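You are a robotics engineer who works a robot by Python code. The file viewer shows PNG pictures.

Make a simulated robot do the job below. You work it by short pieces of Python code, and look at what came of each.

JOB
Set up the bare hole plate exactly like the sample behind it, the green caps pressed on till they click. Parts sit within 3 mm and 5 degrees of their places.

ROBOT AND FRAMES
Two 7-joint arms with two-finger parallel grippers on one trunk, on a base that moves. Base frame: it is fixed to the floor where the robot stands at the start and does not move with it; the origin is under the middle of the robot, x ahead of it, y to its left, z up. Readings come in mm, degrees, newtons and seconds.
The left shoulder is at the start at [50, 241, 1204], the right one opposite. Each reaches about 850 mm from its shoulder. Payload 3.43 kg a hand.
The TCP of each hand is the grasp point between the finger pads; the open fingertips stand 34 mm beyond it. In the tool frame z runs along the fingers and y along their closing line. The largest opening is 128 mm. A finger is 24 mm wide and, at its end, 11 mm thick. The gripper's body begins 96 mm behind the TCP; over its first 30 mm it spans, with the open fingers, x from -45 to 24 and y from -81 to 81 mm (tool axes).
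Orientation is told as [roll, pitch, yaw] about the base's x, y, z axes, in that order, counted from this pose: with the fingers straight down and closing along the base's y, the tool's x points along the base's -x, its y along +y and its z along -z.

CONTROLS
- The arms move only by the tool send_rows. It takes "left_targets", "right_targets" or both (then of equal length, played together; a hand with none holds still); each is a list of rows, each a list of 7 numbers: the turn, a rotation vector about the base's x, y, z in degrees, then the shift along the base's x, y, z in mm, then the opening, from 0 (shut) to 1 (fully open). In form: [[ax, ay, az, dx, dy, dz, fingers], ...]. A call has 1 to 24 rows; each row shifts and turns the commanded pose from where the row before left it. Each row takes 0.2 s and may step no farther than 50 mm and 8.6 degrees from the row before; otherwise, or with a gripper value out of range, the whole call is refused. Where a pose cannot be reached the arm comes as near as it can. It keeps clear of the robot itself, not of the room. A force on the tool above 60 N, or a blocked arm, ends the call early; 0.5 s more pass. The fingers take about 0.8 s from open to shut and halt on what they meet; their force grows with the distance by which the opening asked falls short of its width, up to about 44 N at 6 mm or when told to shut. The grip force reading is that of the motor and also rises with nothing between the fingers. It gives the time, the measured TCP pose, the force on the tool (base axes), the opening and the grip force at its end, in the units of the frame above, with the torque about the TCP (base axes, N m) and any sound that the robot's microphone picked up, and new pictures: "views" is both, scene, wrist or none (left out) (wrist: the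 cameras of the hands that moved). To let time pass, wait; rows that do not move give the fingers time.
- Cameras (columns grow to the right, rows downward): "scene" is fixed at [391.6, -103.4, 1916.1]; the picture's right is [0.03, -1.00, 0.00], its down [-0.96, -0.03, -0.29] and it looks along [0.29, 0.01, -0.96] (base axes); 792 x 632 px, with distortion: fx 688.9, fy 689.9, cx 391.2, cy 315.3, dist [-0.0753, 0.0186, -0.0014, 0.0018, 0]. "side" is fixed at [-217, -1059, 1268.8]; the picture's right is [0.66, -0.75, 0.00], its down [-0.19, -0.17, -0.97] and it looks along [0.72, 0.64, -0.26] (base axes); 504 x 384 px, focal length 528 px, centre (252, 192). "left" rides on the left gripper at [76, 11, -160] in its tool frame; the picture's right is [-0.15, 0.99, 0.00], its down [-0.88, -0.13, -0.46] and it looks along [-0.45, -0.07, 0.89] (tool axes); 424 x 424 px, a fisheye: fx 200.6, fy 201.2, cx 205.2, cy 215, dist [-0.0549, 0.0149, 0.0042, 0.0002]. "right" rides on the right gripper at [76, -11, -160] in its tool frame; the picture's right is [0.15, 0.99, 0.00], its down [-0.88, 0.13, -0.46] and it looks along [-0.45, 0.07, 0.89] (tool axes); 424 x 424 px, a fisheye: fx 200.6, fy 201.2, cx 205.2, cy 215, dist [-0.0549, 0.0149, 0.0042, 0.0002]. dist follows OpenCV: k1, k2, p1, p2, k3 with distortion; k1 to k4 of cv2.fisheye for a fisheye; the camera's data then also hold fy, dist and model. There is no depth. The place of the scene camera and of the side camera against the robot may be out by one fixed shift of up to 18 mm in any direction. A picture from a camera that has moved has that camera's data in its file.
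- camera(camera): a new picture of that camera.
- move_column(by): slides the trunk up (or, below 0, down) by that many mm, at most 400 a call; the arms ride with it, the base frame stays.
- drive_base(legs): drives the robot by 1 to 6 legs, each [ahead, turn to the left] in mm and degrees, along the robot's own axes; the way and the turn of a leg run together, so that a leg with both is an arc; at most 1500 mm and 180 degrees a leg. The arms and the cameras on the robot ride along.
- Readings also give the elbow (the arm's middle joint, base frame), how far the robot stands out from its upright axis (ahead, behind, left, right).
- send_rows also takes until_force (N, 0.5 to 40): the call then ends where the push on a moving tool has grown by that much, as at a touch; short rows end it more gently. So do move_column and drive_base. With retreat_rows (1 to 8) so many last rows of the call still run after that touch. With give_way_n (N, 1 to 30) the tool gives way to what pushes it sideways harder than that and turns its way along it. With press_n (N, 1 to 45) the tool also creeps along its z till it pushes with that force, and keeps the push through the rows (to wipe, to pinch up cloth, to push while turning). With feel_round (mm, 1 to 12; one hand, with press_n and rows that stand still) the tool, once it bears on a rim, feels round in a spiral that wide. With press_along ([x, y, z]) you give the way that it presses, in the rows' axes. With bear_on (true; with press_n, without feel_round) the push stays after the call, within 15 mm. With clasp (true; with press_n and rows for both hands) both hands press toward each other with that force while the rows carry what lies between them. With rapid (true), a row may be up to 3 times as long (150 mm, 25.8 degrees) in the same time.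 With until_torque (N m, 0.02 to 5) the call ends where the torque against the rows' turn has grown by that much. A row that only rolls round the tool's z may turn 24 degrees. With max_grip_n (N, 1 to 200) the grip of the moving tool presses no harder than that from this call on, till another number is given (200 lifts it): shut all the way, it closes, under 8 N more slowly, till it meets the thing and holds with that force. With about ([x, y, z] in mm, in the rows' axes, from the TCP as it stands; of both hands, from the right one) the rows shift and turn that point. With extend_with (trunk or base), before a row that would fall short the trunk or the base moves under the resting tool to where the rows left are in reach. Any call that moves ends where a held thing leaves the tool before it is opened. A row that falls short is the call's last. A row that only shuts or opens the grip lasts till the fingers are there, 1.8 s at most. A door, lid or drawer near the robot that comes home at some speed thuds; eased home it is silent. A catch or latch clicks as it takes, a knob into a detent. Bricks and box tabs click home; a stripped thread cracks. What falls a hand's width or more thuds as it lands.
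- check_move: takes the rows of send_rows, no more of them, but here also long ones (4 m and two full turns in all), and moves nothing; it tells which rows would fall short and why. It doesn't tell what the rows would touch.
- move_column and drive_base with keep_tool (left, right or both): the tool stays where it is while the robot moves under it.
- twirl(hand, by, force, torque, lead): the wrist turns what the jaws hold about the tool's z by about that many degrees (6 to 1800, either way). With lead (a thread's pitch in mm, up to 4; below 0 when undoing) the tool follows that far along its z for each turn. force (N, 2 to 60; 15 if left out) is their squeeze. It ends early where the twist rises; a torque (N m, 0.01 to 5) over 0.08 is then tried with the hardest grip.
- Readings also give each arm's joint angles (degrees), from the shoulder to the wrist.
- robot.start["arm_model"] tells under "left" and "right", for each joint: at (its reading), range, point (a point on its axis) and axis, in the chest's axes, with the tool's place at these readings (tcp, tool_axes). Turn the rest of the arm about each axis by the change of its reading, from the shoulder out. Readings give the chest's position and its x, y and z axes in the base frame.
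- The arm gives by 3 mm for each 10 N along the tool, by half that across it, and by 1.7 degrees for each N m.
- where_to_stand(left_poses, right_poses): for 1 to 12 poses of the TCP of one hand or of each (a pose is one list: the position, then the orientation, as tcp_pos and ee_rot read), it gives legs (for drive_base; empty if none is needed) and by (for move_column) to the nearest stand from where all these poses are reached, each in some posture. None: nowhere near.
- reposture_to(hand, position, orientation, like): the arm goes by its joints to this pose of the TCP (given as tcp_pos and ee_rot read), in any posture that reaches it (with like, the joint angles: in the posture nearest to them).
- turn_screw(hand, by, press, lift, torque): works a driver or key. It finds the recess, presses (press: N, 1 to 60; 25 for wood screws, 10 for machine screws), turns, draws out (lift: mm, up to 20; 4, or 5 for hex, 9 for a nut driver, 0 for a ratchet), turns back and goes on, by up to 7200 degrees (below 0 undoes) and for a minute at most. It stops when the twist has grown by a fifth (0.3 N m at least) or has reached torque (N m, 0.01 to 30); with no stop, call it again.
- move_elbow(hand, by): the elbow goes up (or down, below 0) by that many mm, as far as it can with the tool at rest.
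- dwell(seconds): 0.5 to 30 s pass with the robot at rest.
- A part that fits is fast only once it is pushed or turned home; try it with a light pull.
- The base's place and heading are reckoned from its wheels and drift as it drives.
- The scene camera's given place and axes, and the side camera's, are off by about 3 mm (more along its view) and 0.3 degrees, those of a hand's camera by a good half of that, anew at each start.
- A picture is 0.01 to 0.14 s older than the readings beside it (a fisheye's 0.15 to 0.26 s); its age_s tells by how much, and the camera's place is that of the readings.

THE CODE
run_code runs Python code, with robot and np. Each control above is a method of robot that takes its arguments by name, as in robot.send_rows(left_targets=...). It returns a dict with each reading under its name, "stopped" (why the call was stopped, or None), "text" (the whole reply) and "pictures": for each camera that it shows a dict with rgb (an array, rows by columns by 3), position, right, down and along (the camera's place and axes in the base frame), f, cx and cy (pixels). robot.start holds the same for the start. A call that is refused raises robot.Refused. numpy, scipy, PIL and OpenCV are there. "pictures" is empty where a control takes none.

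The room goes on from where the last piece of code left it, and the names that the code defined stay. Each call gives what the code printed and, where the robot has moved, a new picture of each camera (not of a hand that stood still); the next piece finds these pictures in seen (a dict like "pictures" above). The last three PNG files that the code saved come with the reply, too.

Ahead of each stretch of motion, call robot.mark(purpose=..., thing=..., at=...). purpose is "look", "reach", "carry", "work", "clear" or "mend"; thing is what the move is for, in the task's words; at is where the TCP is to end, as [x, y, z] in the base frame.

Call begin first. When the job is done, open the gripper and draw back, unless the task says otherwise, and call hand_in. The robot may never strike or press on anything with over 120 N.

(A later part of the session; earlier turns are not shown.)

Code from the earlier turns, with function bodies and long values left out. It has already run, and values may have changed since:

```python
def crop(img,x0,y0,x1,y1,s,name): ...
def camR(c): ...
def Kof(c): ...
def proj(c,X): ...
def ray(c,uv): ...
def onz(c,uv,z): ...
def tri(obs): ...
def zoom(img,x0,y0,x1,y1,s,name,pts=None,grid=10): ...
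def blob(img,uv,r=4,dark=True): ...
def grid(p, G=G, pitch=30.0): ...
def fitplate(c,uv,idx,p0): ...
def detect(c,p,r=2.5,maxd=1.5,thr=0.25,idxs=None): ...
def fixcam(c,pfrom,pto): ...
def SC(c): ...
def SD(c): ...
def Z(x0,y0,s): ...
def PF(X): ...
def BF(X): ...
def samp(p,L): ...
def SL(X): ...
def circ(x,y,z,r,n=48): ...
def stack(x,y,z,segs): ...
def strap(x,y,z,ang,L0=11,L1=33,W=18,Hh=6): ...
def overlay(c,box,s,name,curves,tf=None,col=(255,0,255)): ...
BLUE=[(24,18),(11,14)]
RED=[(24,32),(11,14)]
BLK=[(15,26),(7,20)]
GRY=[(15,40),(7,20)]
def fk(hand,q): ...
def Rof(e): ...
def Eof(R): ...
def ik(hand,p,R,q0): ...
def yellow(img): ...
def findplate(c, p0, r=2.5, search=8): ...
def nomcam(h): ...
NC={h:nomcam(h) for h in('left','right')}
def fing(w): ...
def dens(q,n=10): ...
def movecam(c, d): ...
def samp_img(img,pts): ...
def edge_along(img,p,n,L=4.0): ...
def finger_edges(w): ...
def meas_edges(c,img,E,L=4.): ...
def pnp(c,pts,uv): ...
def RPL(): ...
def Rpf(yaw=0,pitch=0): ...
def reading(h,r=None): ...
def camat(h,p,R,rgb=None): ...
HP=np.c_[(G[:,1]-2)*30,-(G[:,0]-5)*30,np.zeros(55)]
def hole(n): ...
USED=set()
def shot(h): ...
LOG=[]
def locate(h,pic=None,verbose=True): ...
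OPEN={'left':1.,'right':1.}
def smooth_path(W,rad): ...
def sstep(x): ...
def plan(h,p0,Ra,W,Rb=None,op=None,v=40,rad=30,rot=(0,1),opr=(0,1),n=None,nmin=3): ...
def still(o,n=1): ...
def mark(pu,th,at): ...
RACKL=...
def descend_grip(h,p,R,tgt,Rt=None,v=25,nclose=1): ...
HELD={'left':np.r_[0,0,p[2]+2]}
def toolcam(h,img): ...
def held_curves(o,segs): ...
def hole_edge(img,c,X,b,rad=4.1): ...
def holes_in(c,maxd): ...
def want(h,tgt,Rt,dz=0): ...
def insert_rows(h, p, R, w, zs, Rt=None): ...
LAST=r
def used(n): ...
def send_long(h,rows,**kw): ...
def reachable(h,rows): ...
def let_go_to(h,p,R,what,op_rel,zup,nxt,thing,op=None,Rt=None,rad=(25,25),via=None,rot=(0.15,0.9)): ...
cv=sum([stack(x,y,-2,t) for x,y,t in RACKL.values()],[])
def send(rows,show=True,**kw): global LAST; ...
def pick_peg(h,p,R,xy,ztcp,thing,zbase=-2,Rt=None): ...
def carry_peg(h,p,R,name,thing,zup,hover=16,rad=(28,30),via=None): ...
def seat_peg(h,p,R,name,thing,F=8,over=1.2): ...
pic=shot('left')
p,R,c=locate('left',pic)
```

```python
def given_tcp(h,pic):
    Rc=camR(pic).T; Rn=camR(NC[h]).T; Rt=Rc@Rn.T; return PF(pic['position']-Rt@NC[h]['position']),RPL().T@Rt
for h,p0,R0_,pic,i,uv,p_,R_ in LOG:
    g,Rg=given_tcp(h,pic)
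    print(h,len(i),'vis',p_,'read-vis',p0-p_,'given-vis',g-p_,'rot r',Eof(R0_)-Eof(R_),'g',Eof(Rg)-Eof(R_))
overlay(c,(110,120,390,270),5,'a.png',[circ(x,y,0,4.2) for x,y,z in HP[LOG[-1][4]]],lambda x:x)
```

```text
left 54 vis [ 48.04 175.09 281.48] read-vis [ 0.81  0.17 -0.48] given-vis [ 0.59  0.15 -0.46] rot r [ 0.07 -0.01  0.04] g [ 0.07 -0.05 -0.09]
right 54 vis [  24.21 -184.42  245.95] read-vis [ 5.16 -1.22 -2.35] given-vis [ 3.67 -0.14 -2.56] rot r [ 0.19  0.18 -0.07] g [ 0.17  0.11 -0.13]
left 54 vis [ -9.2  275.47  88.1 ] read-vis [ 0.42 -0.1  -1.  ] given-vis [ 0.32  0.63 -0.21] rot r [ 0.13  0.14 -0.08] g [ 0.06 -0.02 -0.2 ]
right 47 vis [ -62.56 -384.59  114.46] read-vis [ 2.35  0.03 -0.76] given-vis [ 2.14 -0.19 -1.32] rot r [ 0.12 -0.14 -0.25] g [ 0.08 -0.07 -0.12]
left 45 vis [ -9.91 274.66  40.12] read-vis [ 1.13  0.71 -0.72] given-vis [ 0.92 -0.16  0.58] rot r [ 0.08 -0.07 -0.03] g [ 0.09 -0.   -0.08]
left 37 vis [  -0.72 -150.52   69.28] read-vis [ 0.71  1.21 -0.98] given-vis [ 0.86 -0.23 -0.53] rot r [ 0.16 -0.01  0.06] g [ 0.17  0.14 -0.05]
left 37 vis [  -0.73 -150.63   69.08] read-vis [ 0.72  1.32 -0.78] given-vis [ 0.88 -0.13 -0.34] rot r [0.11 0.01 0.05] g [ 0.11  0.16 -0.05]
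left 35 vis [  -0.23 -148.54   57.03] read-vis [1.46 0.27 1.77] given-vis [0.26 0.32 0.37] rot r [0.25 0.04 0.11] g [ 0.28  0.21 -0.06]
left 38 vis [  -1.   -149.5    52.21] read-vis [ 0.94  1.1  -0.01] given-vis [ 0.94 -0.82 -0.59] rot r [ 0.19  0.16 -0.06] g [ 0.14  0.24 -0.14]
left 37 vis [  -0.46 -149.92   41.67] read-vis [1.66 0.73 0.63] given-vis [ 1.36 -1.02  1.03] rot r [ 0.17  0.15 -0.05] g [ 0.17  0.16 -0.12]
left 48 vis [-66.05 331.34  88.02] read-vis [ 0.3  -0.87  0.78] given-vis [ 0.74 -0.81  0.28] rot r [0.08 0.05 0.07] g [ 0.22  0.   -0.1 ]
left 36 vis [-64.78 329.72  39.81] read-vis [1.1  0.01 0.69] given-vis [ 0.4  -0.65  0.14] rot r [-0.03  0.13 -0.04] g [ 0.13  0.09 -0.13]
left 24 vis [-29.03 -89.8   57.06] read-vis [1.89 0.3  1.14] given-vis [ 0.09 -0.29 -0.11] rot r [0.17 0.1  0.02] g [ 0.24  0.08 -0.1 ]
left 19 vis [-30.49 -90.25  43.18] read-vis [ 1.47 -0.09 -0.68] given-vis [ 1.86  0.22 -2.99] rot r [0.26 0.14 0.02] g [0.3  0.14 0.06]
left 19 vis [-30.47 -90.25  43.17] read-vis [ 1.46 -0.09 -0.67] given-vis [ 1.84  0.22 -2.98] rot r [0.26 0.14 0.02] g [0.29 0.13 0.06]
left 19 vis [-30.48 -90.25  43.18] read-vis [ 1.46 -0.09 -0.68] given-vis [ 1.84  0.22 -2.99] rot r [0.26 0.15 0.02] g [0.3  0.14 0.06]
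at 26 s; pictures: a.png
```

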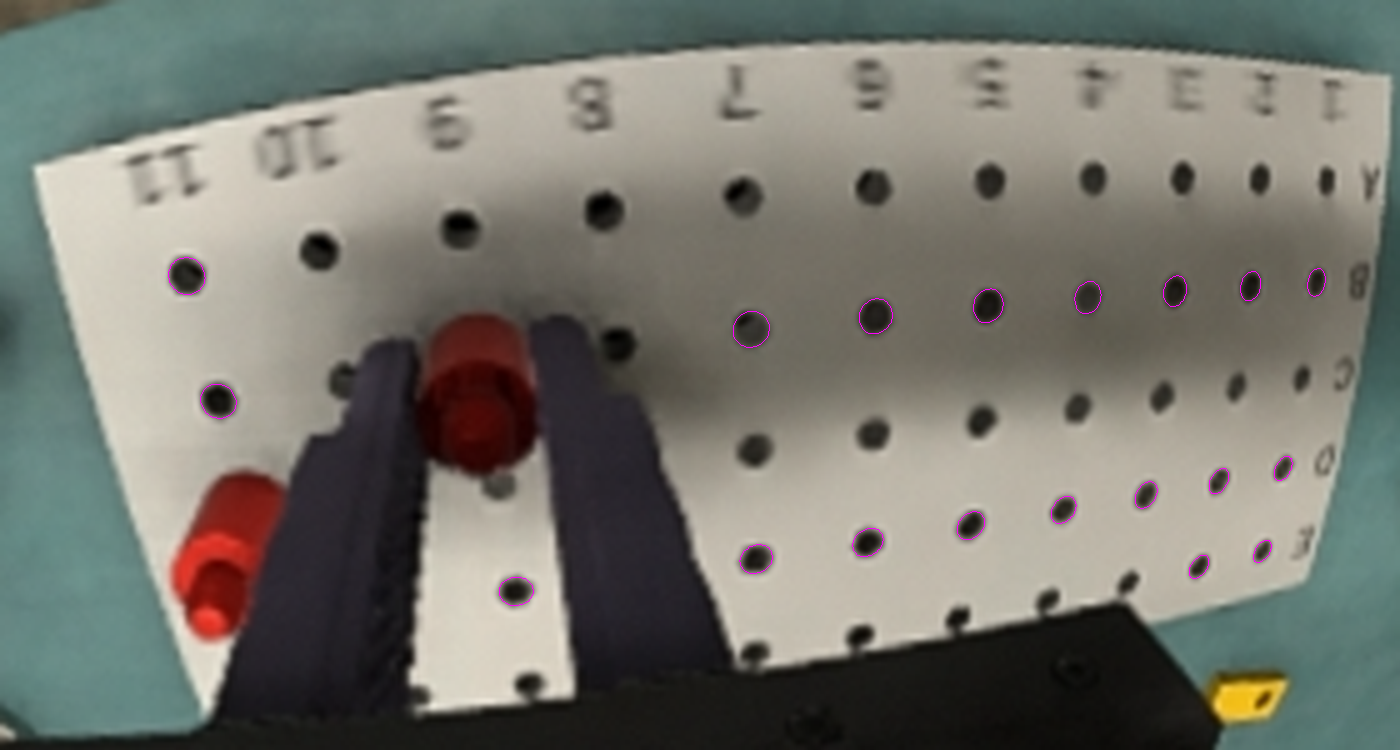

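```python
def _holes_in(c,maxd):
    img=c['rgb']; pr=proj(c,HP); idx=[];uv=[]
    t=np.linspace(0,6.283,20,endpoint=False); Aring=np.c_[np.ones(20),np.cos(t),np.sin(t)]
    for i,q in enumerate(pr):
        if i in USED or not(12<q[0]<412 and 12<q[1]<412): continue
        e=proj(c,circ(HP[i,0],HP[i,1],0,4.2,12)); r=np.linalg.norm(e-q,axis=1).max()+1.6
        b,m=blob(img,q,r)
        if b is None or m<0.3 or np.linalg.norm(b-q)>maxd: continue
        ring=samp_img(img,b+(r+0.8)*np.c_[np.cos(t),np.sin(t)]); g=ring.mean(1)
        co=np.linalg.lstsq(Aring,g,rcond=None)[0]
        if g.min()<60 or (g-Aring@co).std()>0.045*g.mean() or np.hypot(co[1],co[2])>0.22*g.mean() or (ring.max(1)-ring.min(1)).max()>0.28*g.mean(): continue
        idx.append(i);uv.append(b)
    return np.array(idx,int),np.array(uv)
p,R,c=locate('left'); used('B9')
p,R,c=let_go_to('left',p,R,'red support',38,105,[-10,385,88],'red support')
p,R,c=pick_peg('left',p,R,(-10,385),40,'red support')
assert 20<LAST['left_gripper_width']<25
p,R,c=carry_peg('left',p,R,'D9','red support',105,via=[[30,60,105]])
p,R,c,b=seat_peg('left',p,R,'D9','red support',F=7,over=3)
```

```text
left vision tcp [-30.58 -90.31  43.16] rot [-0.34 -0.71  0.08] | minus reading [-1.57  0.04  0.66 -0.24 -0.21 -0.03] holes 35 rms 0.12
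left t 30.9 tcp [ -7.3  384.69  85.9 ] rot [ 0.2  0.5 -0.2] F [ 0.18  0.13 -0.1 ] w 38.5 g 0.0
left vision tcp [ -8.6  384.95  86.55] rot [ 0.18  0.6  -0.11] | minus reading [-1.3   0.25  0.65 -0.02  0.1   0.09] holes 36 rms 0.08
left t 32.6 tcp [-10.12 383.98  40.2 ] rot [ 0.   0.  -0.3] F [ 0.17  0.74 -0.3 ] w 22.4 g 43.6
left vision tcp [-11.09 384.72  39.65] rot [-0.16  0.05 -0.2 ] | minus reading [-0.98  0.74 -0.55 -0.16  0.05  0.1 ] holes 28 rms 0.06
part in tool [-1.13  0.41 41.65]
left t 36.8 tcp [ 29.58 -91.18  57.4 ] rot [ 0.  -0.1  0.4] F [ 0.03  0.41 -0.2 ] w 22.4 g 43.8
left vision tcp [ 28.02 -91.24  59.57] rot [-0.11 -0.37  0.34] | minus reading [-1.56 -0.06  2.17 -0.11 -0.27 -0.06] holes 46 rms 0.08
base of part [-0.58 -1.31 17.93]
left t 38.7 tcp [ 28.93 -88.15  42.5 ] rot [ 0.1 -0.1  0.4] F [-0.28 -3.51  0.  ] w 22.4 g 44.2
    {'stopped': "stopped in row 6 (left hand): the force on the tool changed by as much as was asked; the commanded pose now lies on the row's line, as far along as the tool got", 'stopped in row 6 (left hand)': "the force on the tool changed by as much as was asked; the commanded pose now lies on the row's line, as far along as the tool got"}
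left vision tcp [ 28.35 -89.86  41.34] rot [ 0.   -0.25  0.28] | minus reading [-0.58 -1.71 -1.16 -0.09 -0.15 -0.12] holes 43 rms 0.06
SEATED? base of part [-0.34  0.15 -0.31]
at 39 s; pictures: scene, left, side
```

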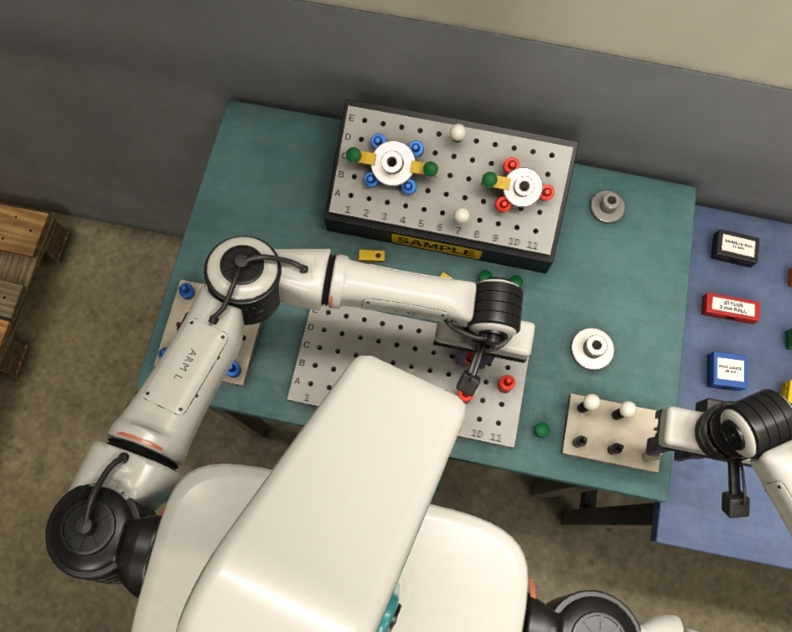

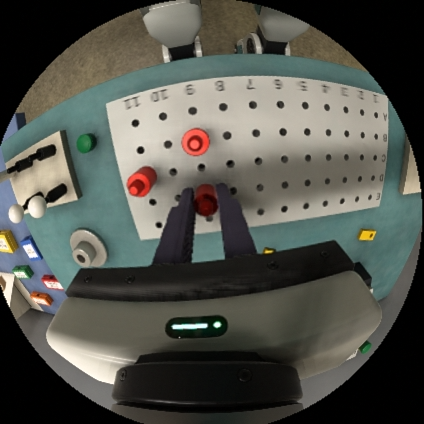

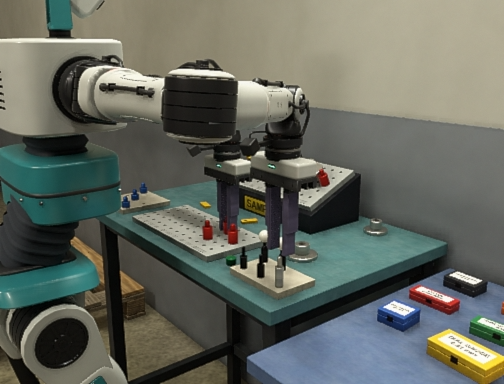

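```python
used('D9')
def peg_cycle(h,p,R,prev,zup_prev,op_rel,xy,zhover,zgrip,name,thing,zup,wr,op=None,via=None,via2=None):
    p,R,c=let_go_to(h,p,R,prev,op_rel,zup_prev,[xy[0],xy[1],zhover],thing,op=op,via=via)
    p,R,c=pick_peg(h,p,R,xy,zgrip,thing)
    assert wr[0]<LAST[h+'_gripper_width']<wr[1]
    p,R,c=carry_peg(h,p,R,name,thing,zup,via=via2)
    p,R,c,b=seat_peg(h,p,R,name,thing,F=7,over=3)
    return p,R,c,b
p,R,c,b=peg_cycle('left',p,R,'red support',105,38,(-65,275),74,36.5,'B4','blue support',82,(20,25))
assert abs(b[2])<1.6; used('B4')
p,R,c,b=peg_cycle('left',p,R,'blue support',90,38,(-10,330),74,36.5,'D4','blue support',82,(20,25))
```

```text
left t 43.0 tcp [-62.52 276.37  75.4 ] rot [ 0.2  0.1 -0.1] F [-0.95 -0.38  0.2 ] w 38.2 g 0.1
left vision tcp [-64.15 277.17  77.36] rot [-0.03  0.15 -0.13] | minus reading [-1.63  0.8   1.96 -0.22  0.05 -0.03] holes 37 rms 0.07
left t 44.5 tcp [-64.01 274.48  33.5 ] rot [ 0.3  0.1 -0.1] F [-0.2   3.32  0.9 ] w 22.2 g 43.8
left vision tcp [-64.86 274.25  33.5 ] rot [ 0.24  0.04 -0.03] | minus reading [-0.85 -0.23  0.   -0.06 -0.06  0.07] holes 32 rms 0.07
part in tool [ 0.11  0.6  35.5 ]
left t 47.1 tcp [-28.95  60.3   50.8 ] rot [ 0.1  0.  -0.3] F [ 0.51 -1.13 -1.4 ] w 22.2 g 43.7
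left vision tcp [-30.92  59.84  50.6 ] rot [-0.01 -0.03 -0.12] | minus reading [-1.97 -0.46 -0.2  -0.11 -0.03  0.18] holes 29 rms 0.07
base of part [-1.01 -0.16 15.1 ]
left t 48.6 tcp [-29.07  60.98  35.3 ] rot [ 0.1  0.  -0.3] F [0.14 1.45 6.5 ] w 22.2 g 44.0
left vision tcp [-30.04  60.07  36.08] rot [-0.   -0.05 -0.1 ] | minus reading [-0.97 -0.92  0.78 -0.1  -0.05  0.2 ] holes 28 rms 0.08
SEATED? base of part [-0.12  0.07  0.58]
left t 52.6 tcp [ -7.53 330.58  70.7 ] rot [ 0.1  0.1 -0.3] F [ 0.06  0.21 -0.1 ] w 38.2 g 0.1
left vision tcp [ -8.76 330.66  72.89] rot [-0.06  0.14 -0.13] | minus reading [-1.23  0.08  2.19 -0.15  0.05  0.18] holes 35 rms 0.05
left t 54.3 tcp [ -9.14 329.37  34.3 ] rot [ 0.4 -0.3  0.3] F [ 0.14  1.45 -0.4 ] w 22.8 g 44.1
left vision tcp [-10.72 329.74  34.7 ] rot [ 0.23 -0.23  0.36] | minus reading [-1.58  0.37  0.4  -0.17  0.07  0.06] holes 30 rms 0.06
part in tool [-0.57  0.11 36.71]
left t 56.9 tcp [29.84 58.38 53.  ] rot [-0.1 -0.2  0. ] F [1.31 0.64 0.2 ] w 22.8 g 43.8
left vision tcp [30.22 57.97 53.29] rot [-0.26 -0.26 -0.08] | minus reading [ 0.37 -0.4   0.29 -0.16 -0.06 -0.08] holes 40 rms 0.07
base of part [ 0.96 -2.2  16.59]
left t 58.4 tcp [29.76 61.61 37.8 ] rot [-0.1 -0.3 -0. ] F [0.57 0.21 5.8 ] w 22.8 g 44.3
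left vision tcp [28.83 60.58 36.49] rot [-0.35 -0.25 -0.06] | minus reading [-0.93 -1.04 -1.31 -0.25  0.05 -0.06] holes 37 rms 0.08
SEATED? base of part [-0.43  0.35 -0.21]
at 58 s; pictures: scene, left, side
```

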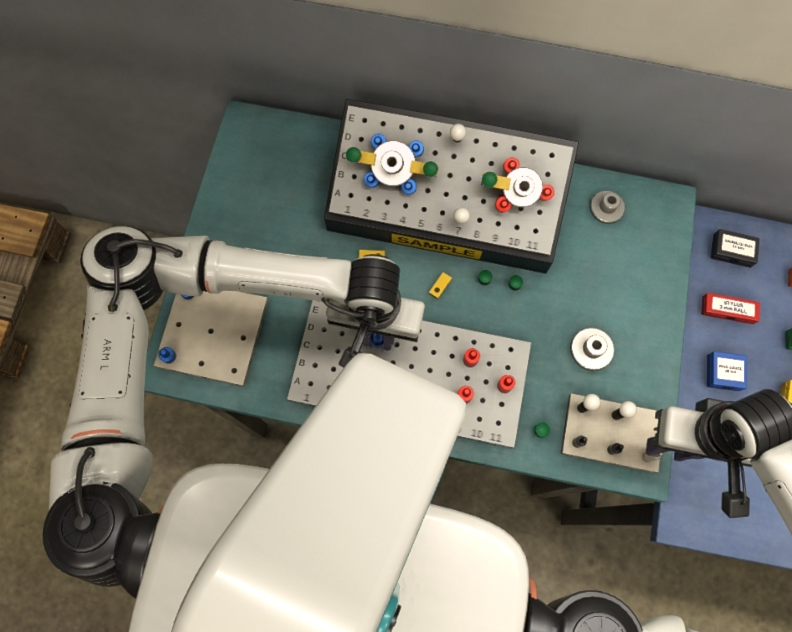

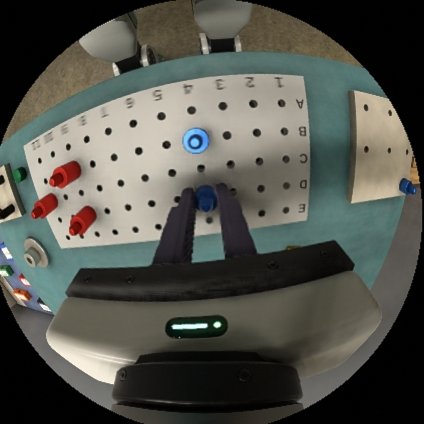

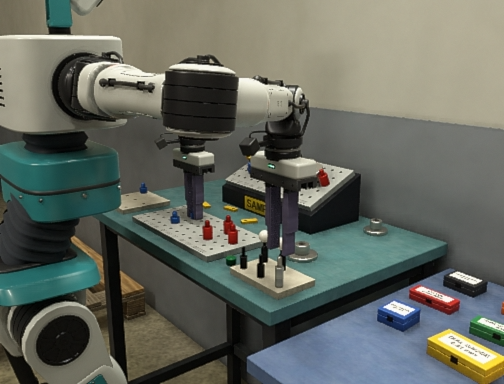

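```python
import time
def shot(h,wait=0.35):
    time.sleep(wait); return robot.camera(camera=h)['pictures'][h]
used('D4')
p,R,c,b=peg_cycle('left',p,R,'blue support',90,38,(-65,385),75,37,'B2','blue support',82,(20,25))
assert abs(b[2])<1.6; used('B2')
p,R,c,b=peg_cycle('left',p,R,'blue support',90,38,(45,385),75,37,'D2','blue support',82,(20,25))
```

```text
left t 62.7 tcp [-63.46 386.68  72.1 ] rot [ 0.1  0.1 -0.1] F [-0.02  0.1  -0.2 ] w 38.3 g 0.1
left vision tcp [-64.52 386.51  76.38] rot [-0.13  0.12 -0.05] | minus reading [-1.05 -0.17  4.28 -0.23  0.02  0.05] holes 24 rms 0.05
left t 64.4 tcp [-65.72 383.43  34.2 ] rot [ 0.4  0.1 -0.1] F [-1.57  1.34  3.3 ] w 22.2 g 43.7
left vision tcp [-66.27 385.07  34.26] rot [ 0.37  0.07 -0.13] | minus reading [-0.56  1.64  0.06 -0.03 -0.03 -0.03] holes 19 rms 0.07
part in tool [-1.32 -0.3  36.26]
left t 67.1 tcp [-30.22 119.32  50.1 ] rot [0.1 0.1 0.1] F [ 0.07 -0.39 -1.  ] w 22.2 g 44.1
left vision tcp [-32.06 118.19  49.63] rot [-0.02  0.12  0.06] | minus reading [-1.84 -1.13 -0.47 -0.12  0.02 -0.04] holes 26 rms 0.07
base of part [-0.81 -1.82 13.37]
left t 68.6 tcp [-30.35 121.13  36.9 ] rot [-0.1  0.2 -0. ] F [-1.41 -2.29  1.6 ] w 22.2 g 43.6
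left vision tcp [-30.71 120.33  37.03] rot [-0.27  0.2   0.03] | minus reading [-0.36 -0.8   0.13 -0.17 -0.    0.03] holes 26 rms 0.07
SEATED? base of part [0.49 0.15 0.77]
left t 72.1 tcp [ 48.15 386.03  71.2 ] rot [ 0.2  0.  -0.1] F [0.62 0.52 0.3 ] w 38.6 g 0.1
left vision tcp [ 47.7  385.87  72.69] rot [-0.04  0.06 -0.1 ] | minus reading [-0.46 -0.16  1.49 -0.24  0.06  0.  ] holes 19 rms 0.06
left t 73.7 tcp [ 44.88 385.03  35.3 ] rot [0.2 0.  0. ] F [-0.49 -0.09  0.  ] w 22.5 g 44.6
left vision tcp [ 43.88 385.44  35.75] rot [ 0.13 -0.1  -0.02] | minus reading [-1.    0.41  0.45 -0.07 -0.1  -0.02] holes 12 rms 0.07
part in tool [-1.06 -0.53 37.75]
left t 76.4 tcp [ 30.29 119.14  56.2 ] rot [ 0.2 -0.1 -0. ] F [ 0.34  0.37 -0.7 ] w 22.5 g 43.9
left vision tcp [ 28.87 119.39  55.29] rot [ 0.05 -0.11  0.06] | minus reading [-1.42  0.26 -0.91 -0.15 -0.01  0.06] holes 36 rms 0.07
base of part [-0.   -0.58 17.55]
left t 78.4 tcp [ 29.4  120.09  37.7 ] rot [ 0.2 -0.1 -0. ] F [-0.57 -0.21  1.1 ] w 22.5 g 44.0
    {'stopped': "stopped in row 6 (left hand): the force on the tool changed by as much as was asked; the commanded pose now lies on the row's line, as far along as the tool got", 'stopped in row 6 (left hand)': "the force on the tool changed by as much as was asked; the commanded pose now lies on the row's line, as far along as the tool got"}
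left vision tcp [ 28.45 119.71  37.16] rot [ 0.1  -0.11  0.  ] | minus reading [-0.96 -0.39 -0.54 -0.1  -0.01  0.  ] holes 33 rms 0.07
SEATED? base of part [-0.43 -0.23 -0.58]
at 78 s; pictures: scene, left, side
```

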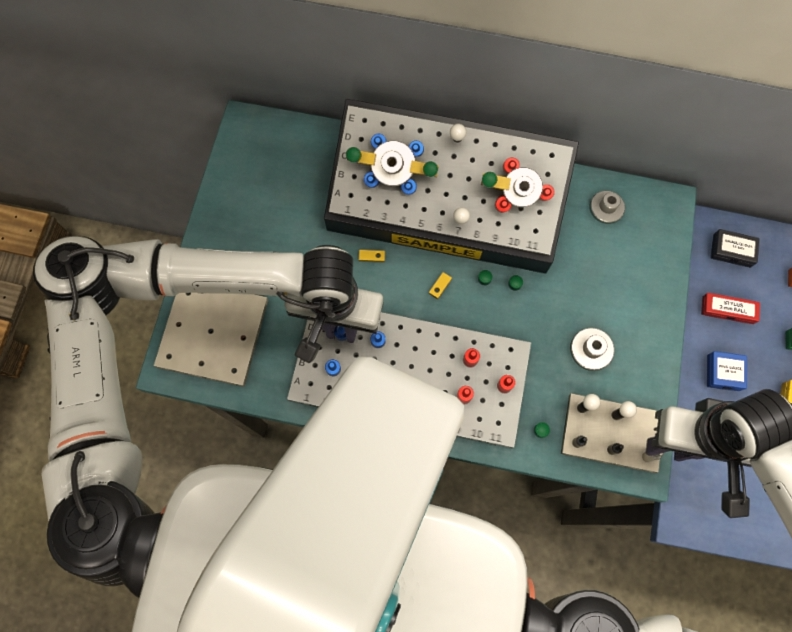

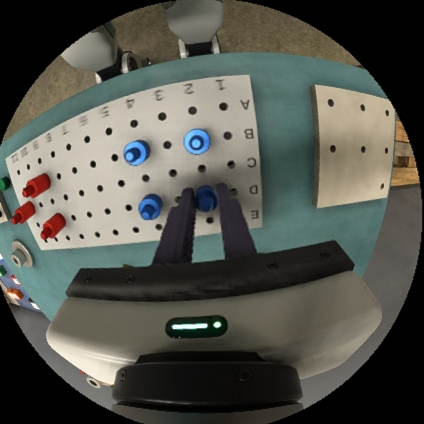

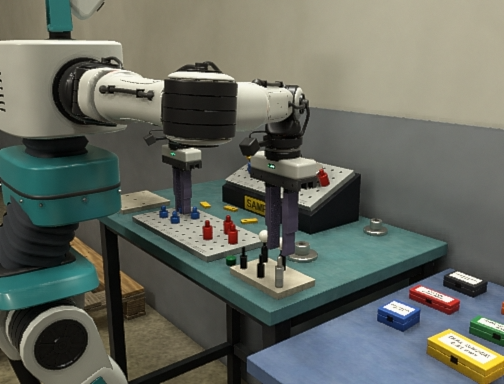

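```python
used('D2')
def send_long(h,rows,**kw):
    rows=rows+still(rows[-1][6]*128)
    for k in range(0,len(rows),24): r=send({h:rows[k:k+24]},**kw)
    return r
h='left'; mark('clear','blue support',[120,350,120])
OPEN[h]=38/128
rows=plan(h,p,R,[[p[0],p[1],100],[120,350,120]],Rpf(60),34,rad=30,v=46,rot=(0.2,1))
assert reachable(h,rows)
send_long(h,still(38,2)+rows)
pr_,Rr,cR=locate('right')
BALL=[(13,38),(6,8)]
RACKR={'g':(-65,-385,GRY),'k1':(-65,-330,BLK),'k0':(-65,-275,BLK),'ba0':(-10,-275,BALL),'ba1':(-10,-330,BALL)}
cv=sum([stack(x,y,-2,t) for x,y,t in RACKR.values()],[])
overlay(cR,(170,145,320,260),9,'a.png',cv,lambda x:x)
s=SC(shot('scene'))
cv=sum([stack(*hole(n),BLUE) for n in('B2','D2','D4')]+[stack(*hole(n),RED) for n in('B9','D9','C11')],[])
overlay(s,(290,290,540,450),5,'b.png',cv)
```

```text
left t 82.3 tcp [121.3  351.55 121.2 ] rot [ 0.2  0.1 60.3] F [ 0.29  0.66 -0.1 ] w 34.6 g 0.1
right vision tcp [ -62.02 -384.16  102.85] rot [0.31 0.17 0.04] | minus reading [-2.67 -0.47  0.65 -0.09  0.07  0.24] holes 24 rms 0.08
at 82 s; pictures: scene, left, side, a.png, b.png
```

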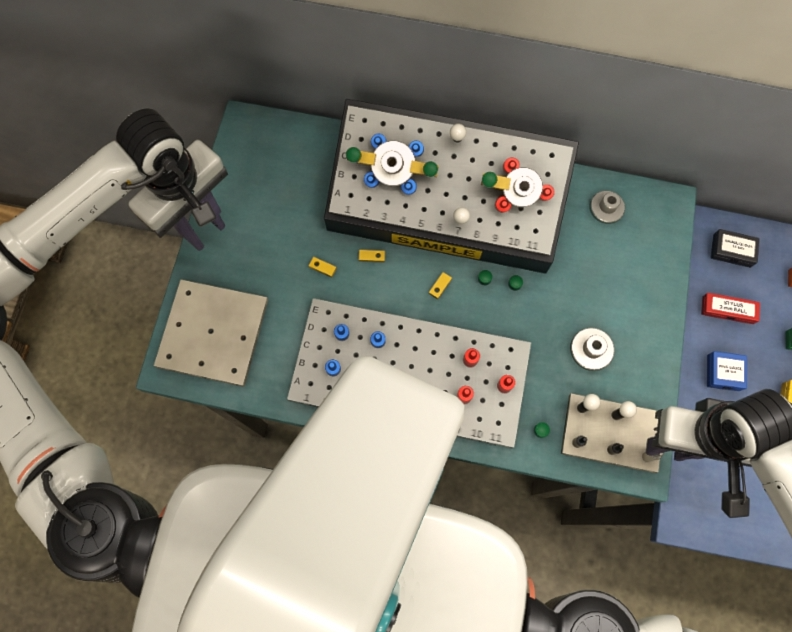

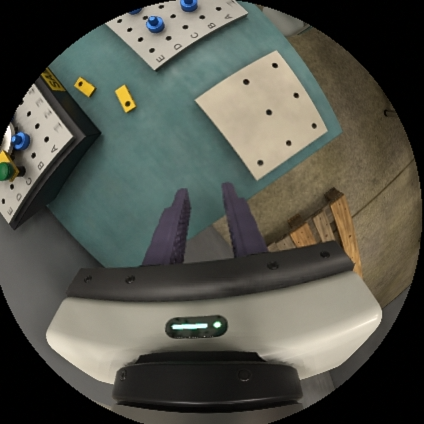

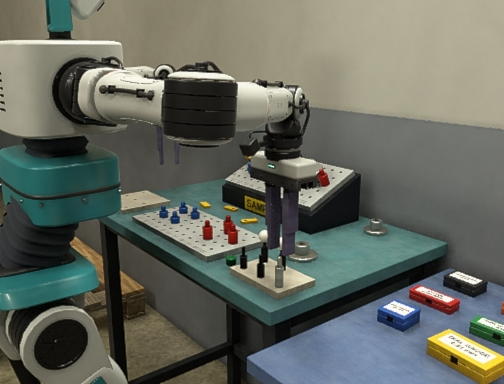

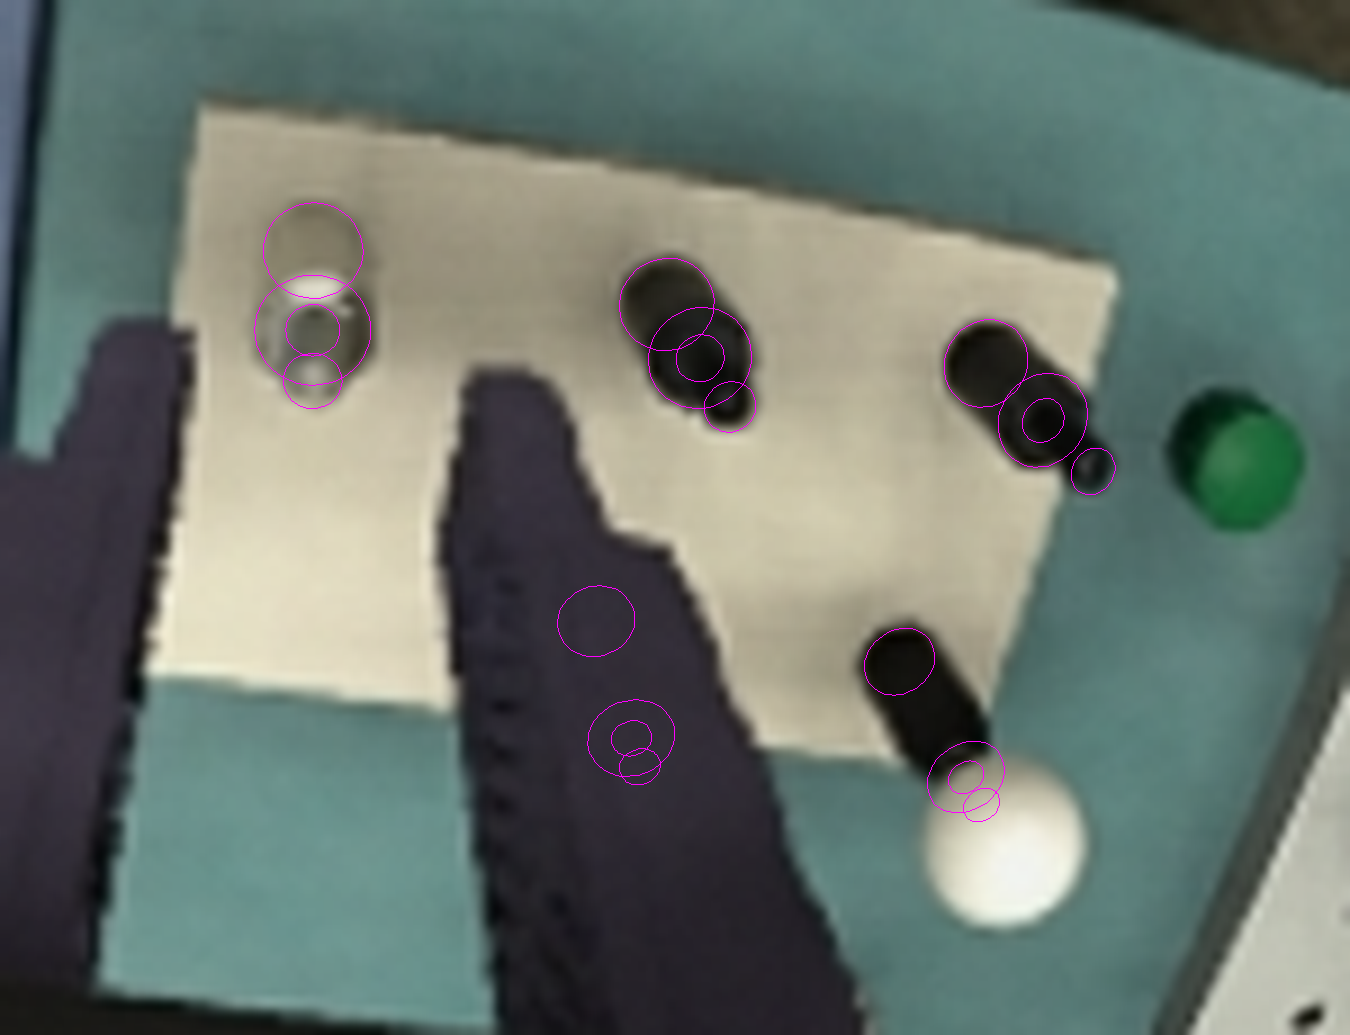

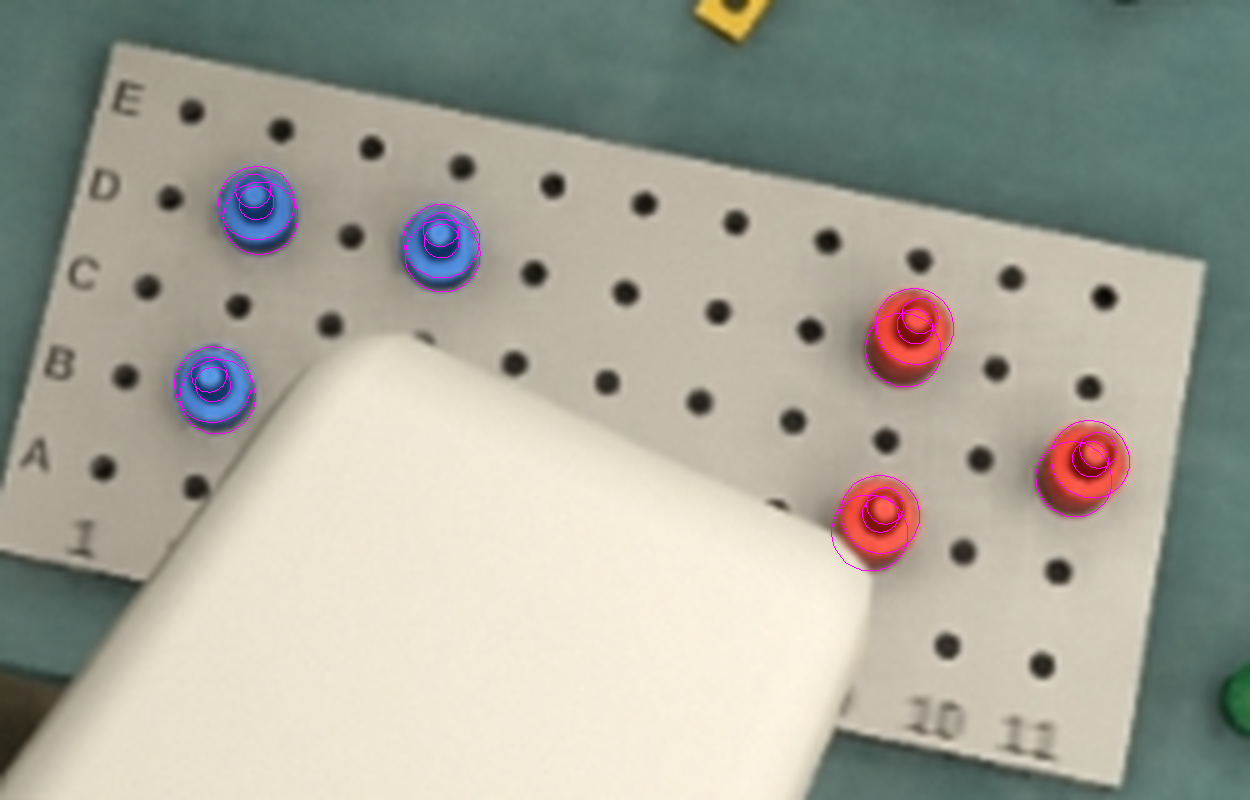

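```python
p,R,c=pick_peg('right',pr_,Rr,(-65,-385),44,'grey post')
assert 10<LAST['right_gripper_width']<17
c1=c
p,R,c=carry_peg('right',p,R,'C8','grey post',124,rad=(30,25))
overlay(toolcam('right',c['rgb']),(170,160,240,240),12,'a.png',held_curves(HELD['right'],GRY)+held_curves(HELD['right']+[0,0,12],[(7.5,12)])+[dens(q) for q in fing(LAST['right_gripper_width'])],lambda x:x)
overlay(toolcam('right',c1['rgb']),(170,160,240,240),12,'b.png',held_curves(HELD['right'],GRY),lambda x:x)
```

```text
right t 84.3 tcp [ -64.65 -385.27   43.8 ] rot [-0.2  0.  -0.1] F [0.07 0.72 0.7 ] w 14.9 g 44.1
right vision tcp [ -65.4  -385.35   43.74] rot [-0.17  0.1   0.05] | minus reading [-0.75 -0.08 -0.06  0.03  0.1   0.15] holes 16 rms 0.05
part in tool [-0.49  0.48 45.74]
right t 87.8 tcp [  3.27 -60.49  62.2 ] rot [-0.  -0.1 -0.1] F [0.61 0.01 0.8 ] w 14.9 g 44.3
right vision tcp [  0.55 -59.78  62.11] rot [ 0.12 -0.27 -0.04] | minus reading [-2.72  0.71 -0.09  0.12 -0.17  0.06] holes 31 rms 0.07
base of part [ 1.25  0.32 16.38]
at 88 s; pictures: scene, right, side, a.png, b.png
```

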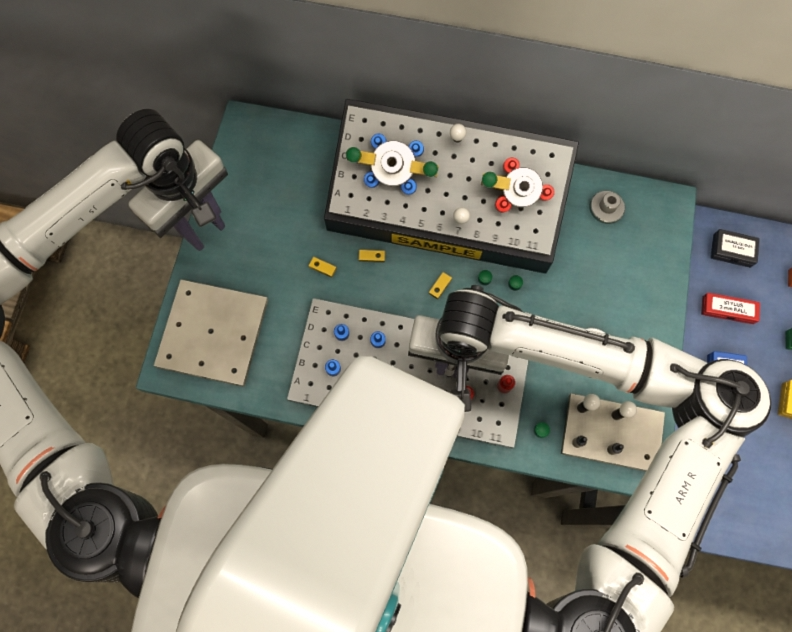

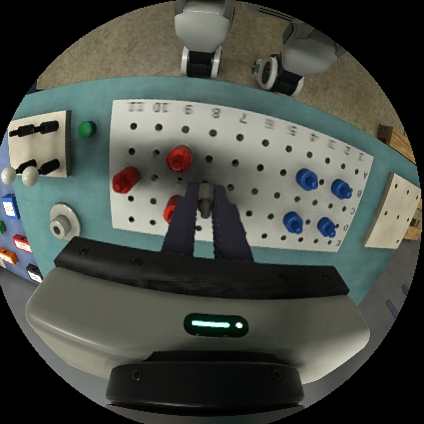

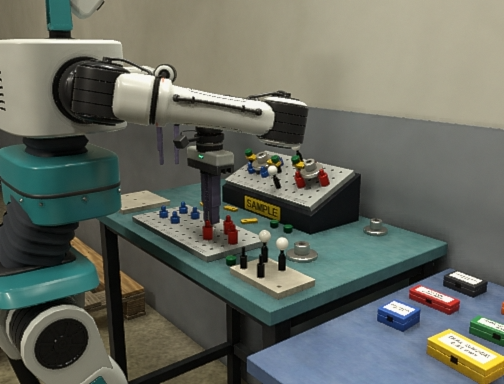

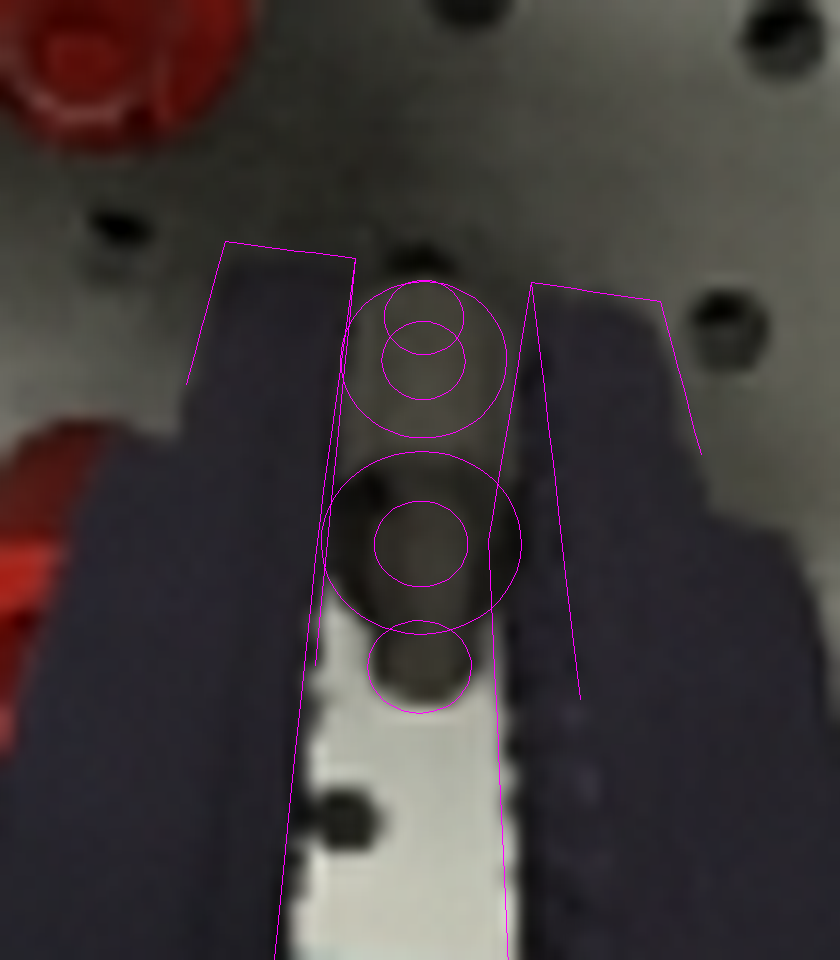

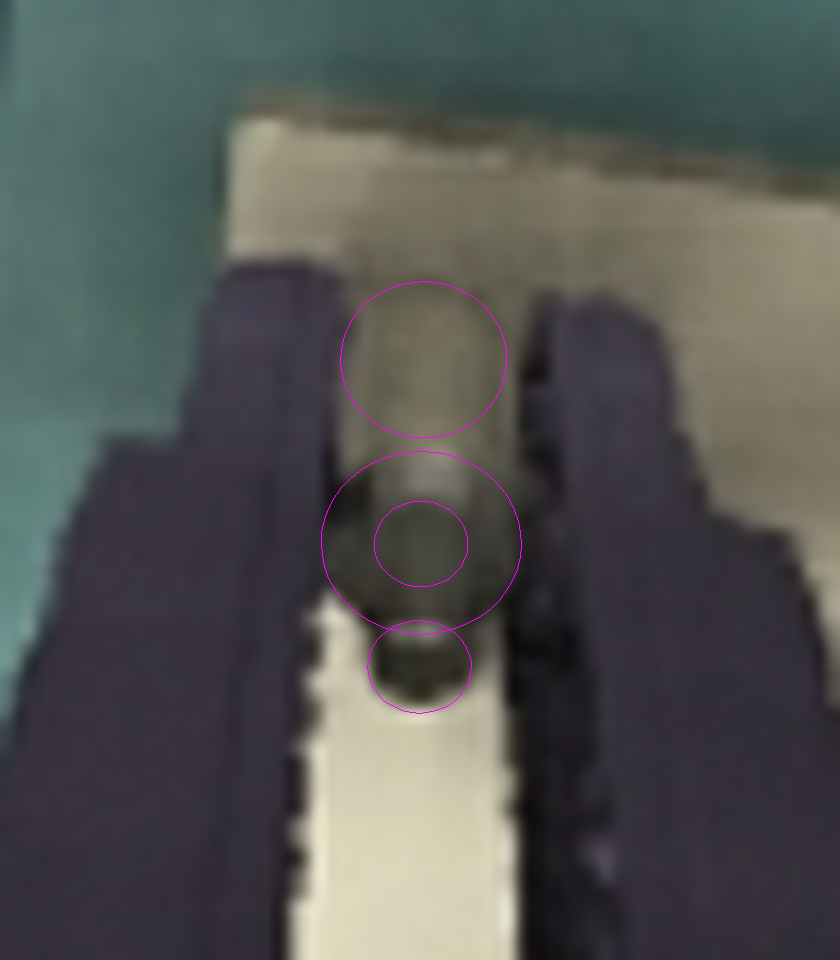

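```python
p,R,c,b=seat_peg('right',p,R,'C8','grey post',F=7,over=3)
assert abs(b[2])<1.6; used('C8')
p,R,c=let_go_to('right',p,R,'grey post',28,120,[-65,-275,88],'black post',op=30,via=[[-65,-170,120]])
p,R,c=pick_peg('right',p,R,(-65,-275),40,'black post')
assert 10<LAST['right_gripper_width']<17
overlay(toolcam('right',c['rgb']),(170,160,240,240),12,'b.png',held_curves(HELD['right'],BLK),lambda x:x)
p,R,c=carry_peg('right',p,R,'C1','black post',116,rad=(40,22),via=[[-62,-90,116]])
overlay(toolcam('right',c['rgb']),(170,160,240,240),12,'a.png',held_curves(HELD['right'],BLK),lambda x:x)
print(LAST['right_joint angles'])
```

```text
right t 89.3 tcp [  0.67 -60.15  45.5 ] rot [ 0.1 -0.3  0. ] F [1.49 0.17 3.9 ] w 14.9 g 44.0
right vision tcp [ -1.37 -60.61  47.43] rot [ 0.11 -0.16 -0.03] | minus reading [-2.04 -0.46  1.93  0.01  0.14 -0.03] holes 30 rms 0.07
SEATED? base of part [-0.76 -0.52  1.69]
Traceback (most recent call last):
  File "code31", line 3, in <module>
    assert abs(b[2])<1.6; used('C8')
           ^^^^^^^^^^^^^
AssertionError
at 89 s; pictures: scene, right, side
```

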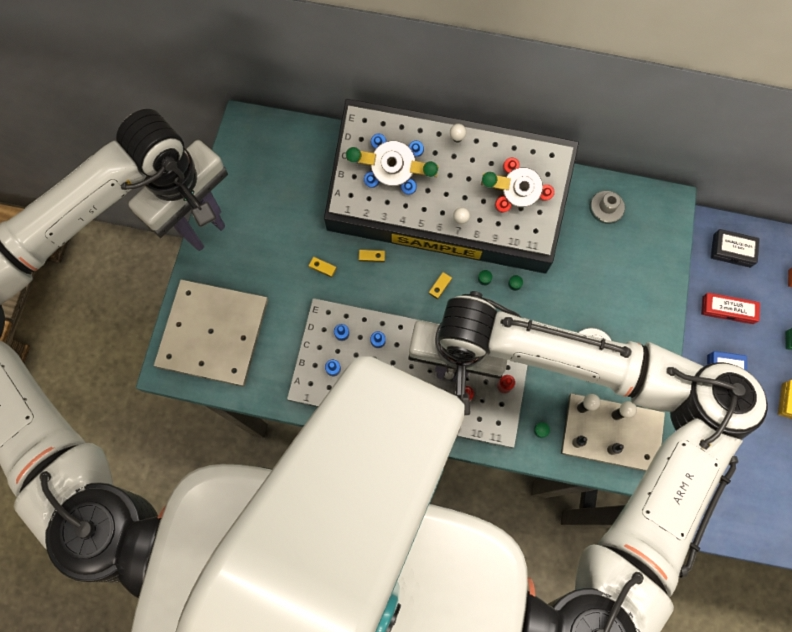

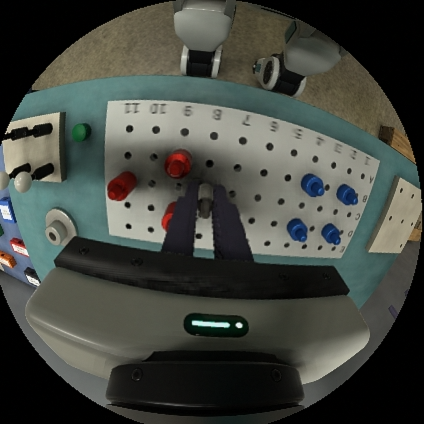

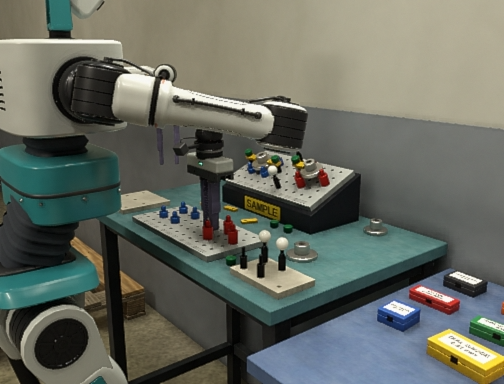

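```python
p2,R2,c2=locate('right',seen['right']); p,R,c=locate('right',shot('right',1.0)); print(p+R@HELD['right']-hole('C8'))
s=SD(shot('side',0)); overlay(s,(190,195,245,250),14,'a.png',stack(0,-60,0,GRY)+stack(-30,-90,0,RED)+stack(0,-150,0,RED))
```

```text
right vision tcp [ -1.37 -60.61  47.42] rot [ 0.11 -0.16 -0.03] | minus reading [-2.04 -0.46  1.92  0.01  0.14 -0.03] holes 30 rms 0.07
right vision tcp [ -1.37 -60.61  47.43] rot [ 0.11 -0.16 -0.03] | minus reading [-2.04 -0.46  1.93  0.01  0.14 -0.03] holes 30 rms 0.07
[-0.76 -0.52  1.69]
at 89 s; pictures: a.png
```

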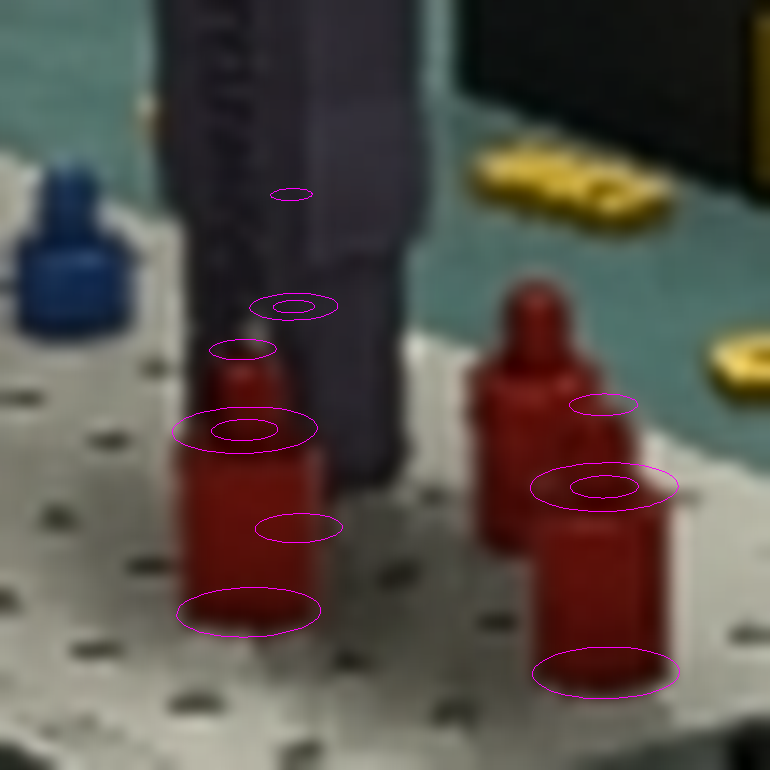

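```python
def shot(h,wait=0): return robot.camera(camera=h)['pictures'][h]
def seat_peg(h,p,R,name,thing,F=7,over=3):
    tg=hole(name); w=want(h,tg,R); mark('work',thing,w); D=p[2]-w[2]+over
    send({h:insert_rows(h,p,R,w,[0.6,1.4]+list(np.full(4,(D-2)/4)))+still(OPEN[h]*128)},until_force=F)
    p,R,c=locate(h); b=p+R@HELD[h]-tg; print('SEATED? base of part',b); return p,R,c,b
used('C8'); p[2]=44.5
p,R,c=let_go_to('right',p,R,'grey post',28,120,[-65,-275,88],'black post',op=30,via=[[-65,-170,120]])
p,R,c=pick_peg('right',p,R,(-65,-275),40,'black post')
assert 10<LAST['right_gripper_width']<17
overlay(toolcam('right',c['rgb']),(170,160,240,240),12,'b.png',held_curves(HELD['right'],BLK),lambda x:x)
s=SD(shot('side',0)); overlay(s,(190,195,245,250),14,'c.png',stack(0,-60,0,GRY))
```

```text
right t 93.3 tcp [ -62.84 -272.22   84.8 ] rot [ 0.2 -0.2 -0. ] F [-0.32 -0.47 -0.7 ] w 29.6 g 0.0
right vision tcp [ -64.69 -274.24   88.34] rot [ 0.24 -0.09  0.04] | minus reading [-1.85 -2.01  3.54  0.04  0.11  0.04] holes 22 rms 0.06
right t 95.0 tcp [ -63.46 -273.86   36.1 ] rot [-0.4  0.3 -0.1] F [ 0.83 -0.66  0.1 ] w 14.7 g 43.8
right vision tcp [ -65.04 -274.11   36.66] rot [-0.41  0.31  0.04] | minus reading [-1.58 -0.25  0.56 -0.01  0.01  0.14] holes 19 rms 0.06
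part in tool [-0.25 -0.62 38.67]
at 95 s; pictures: scene, right, side, b.png, c.png
```

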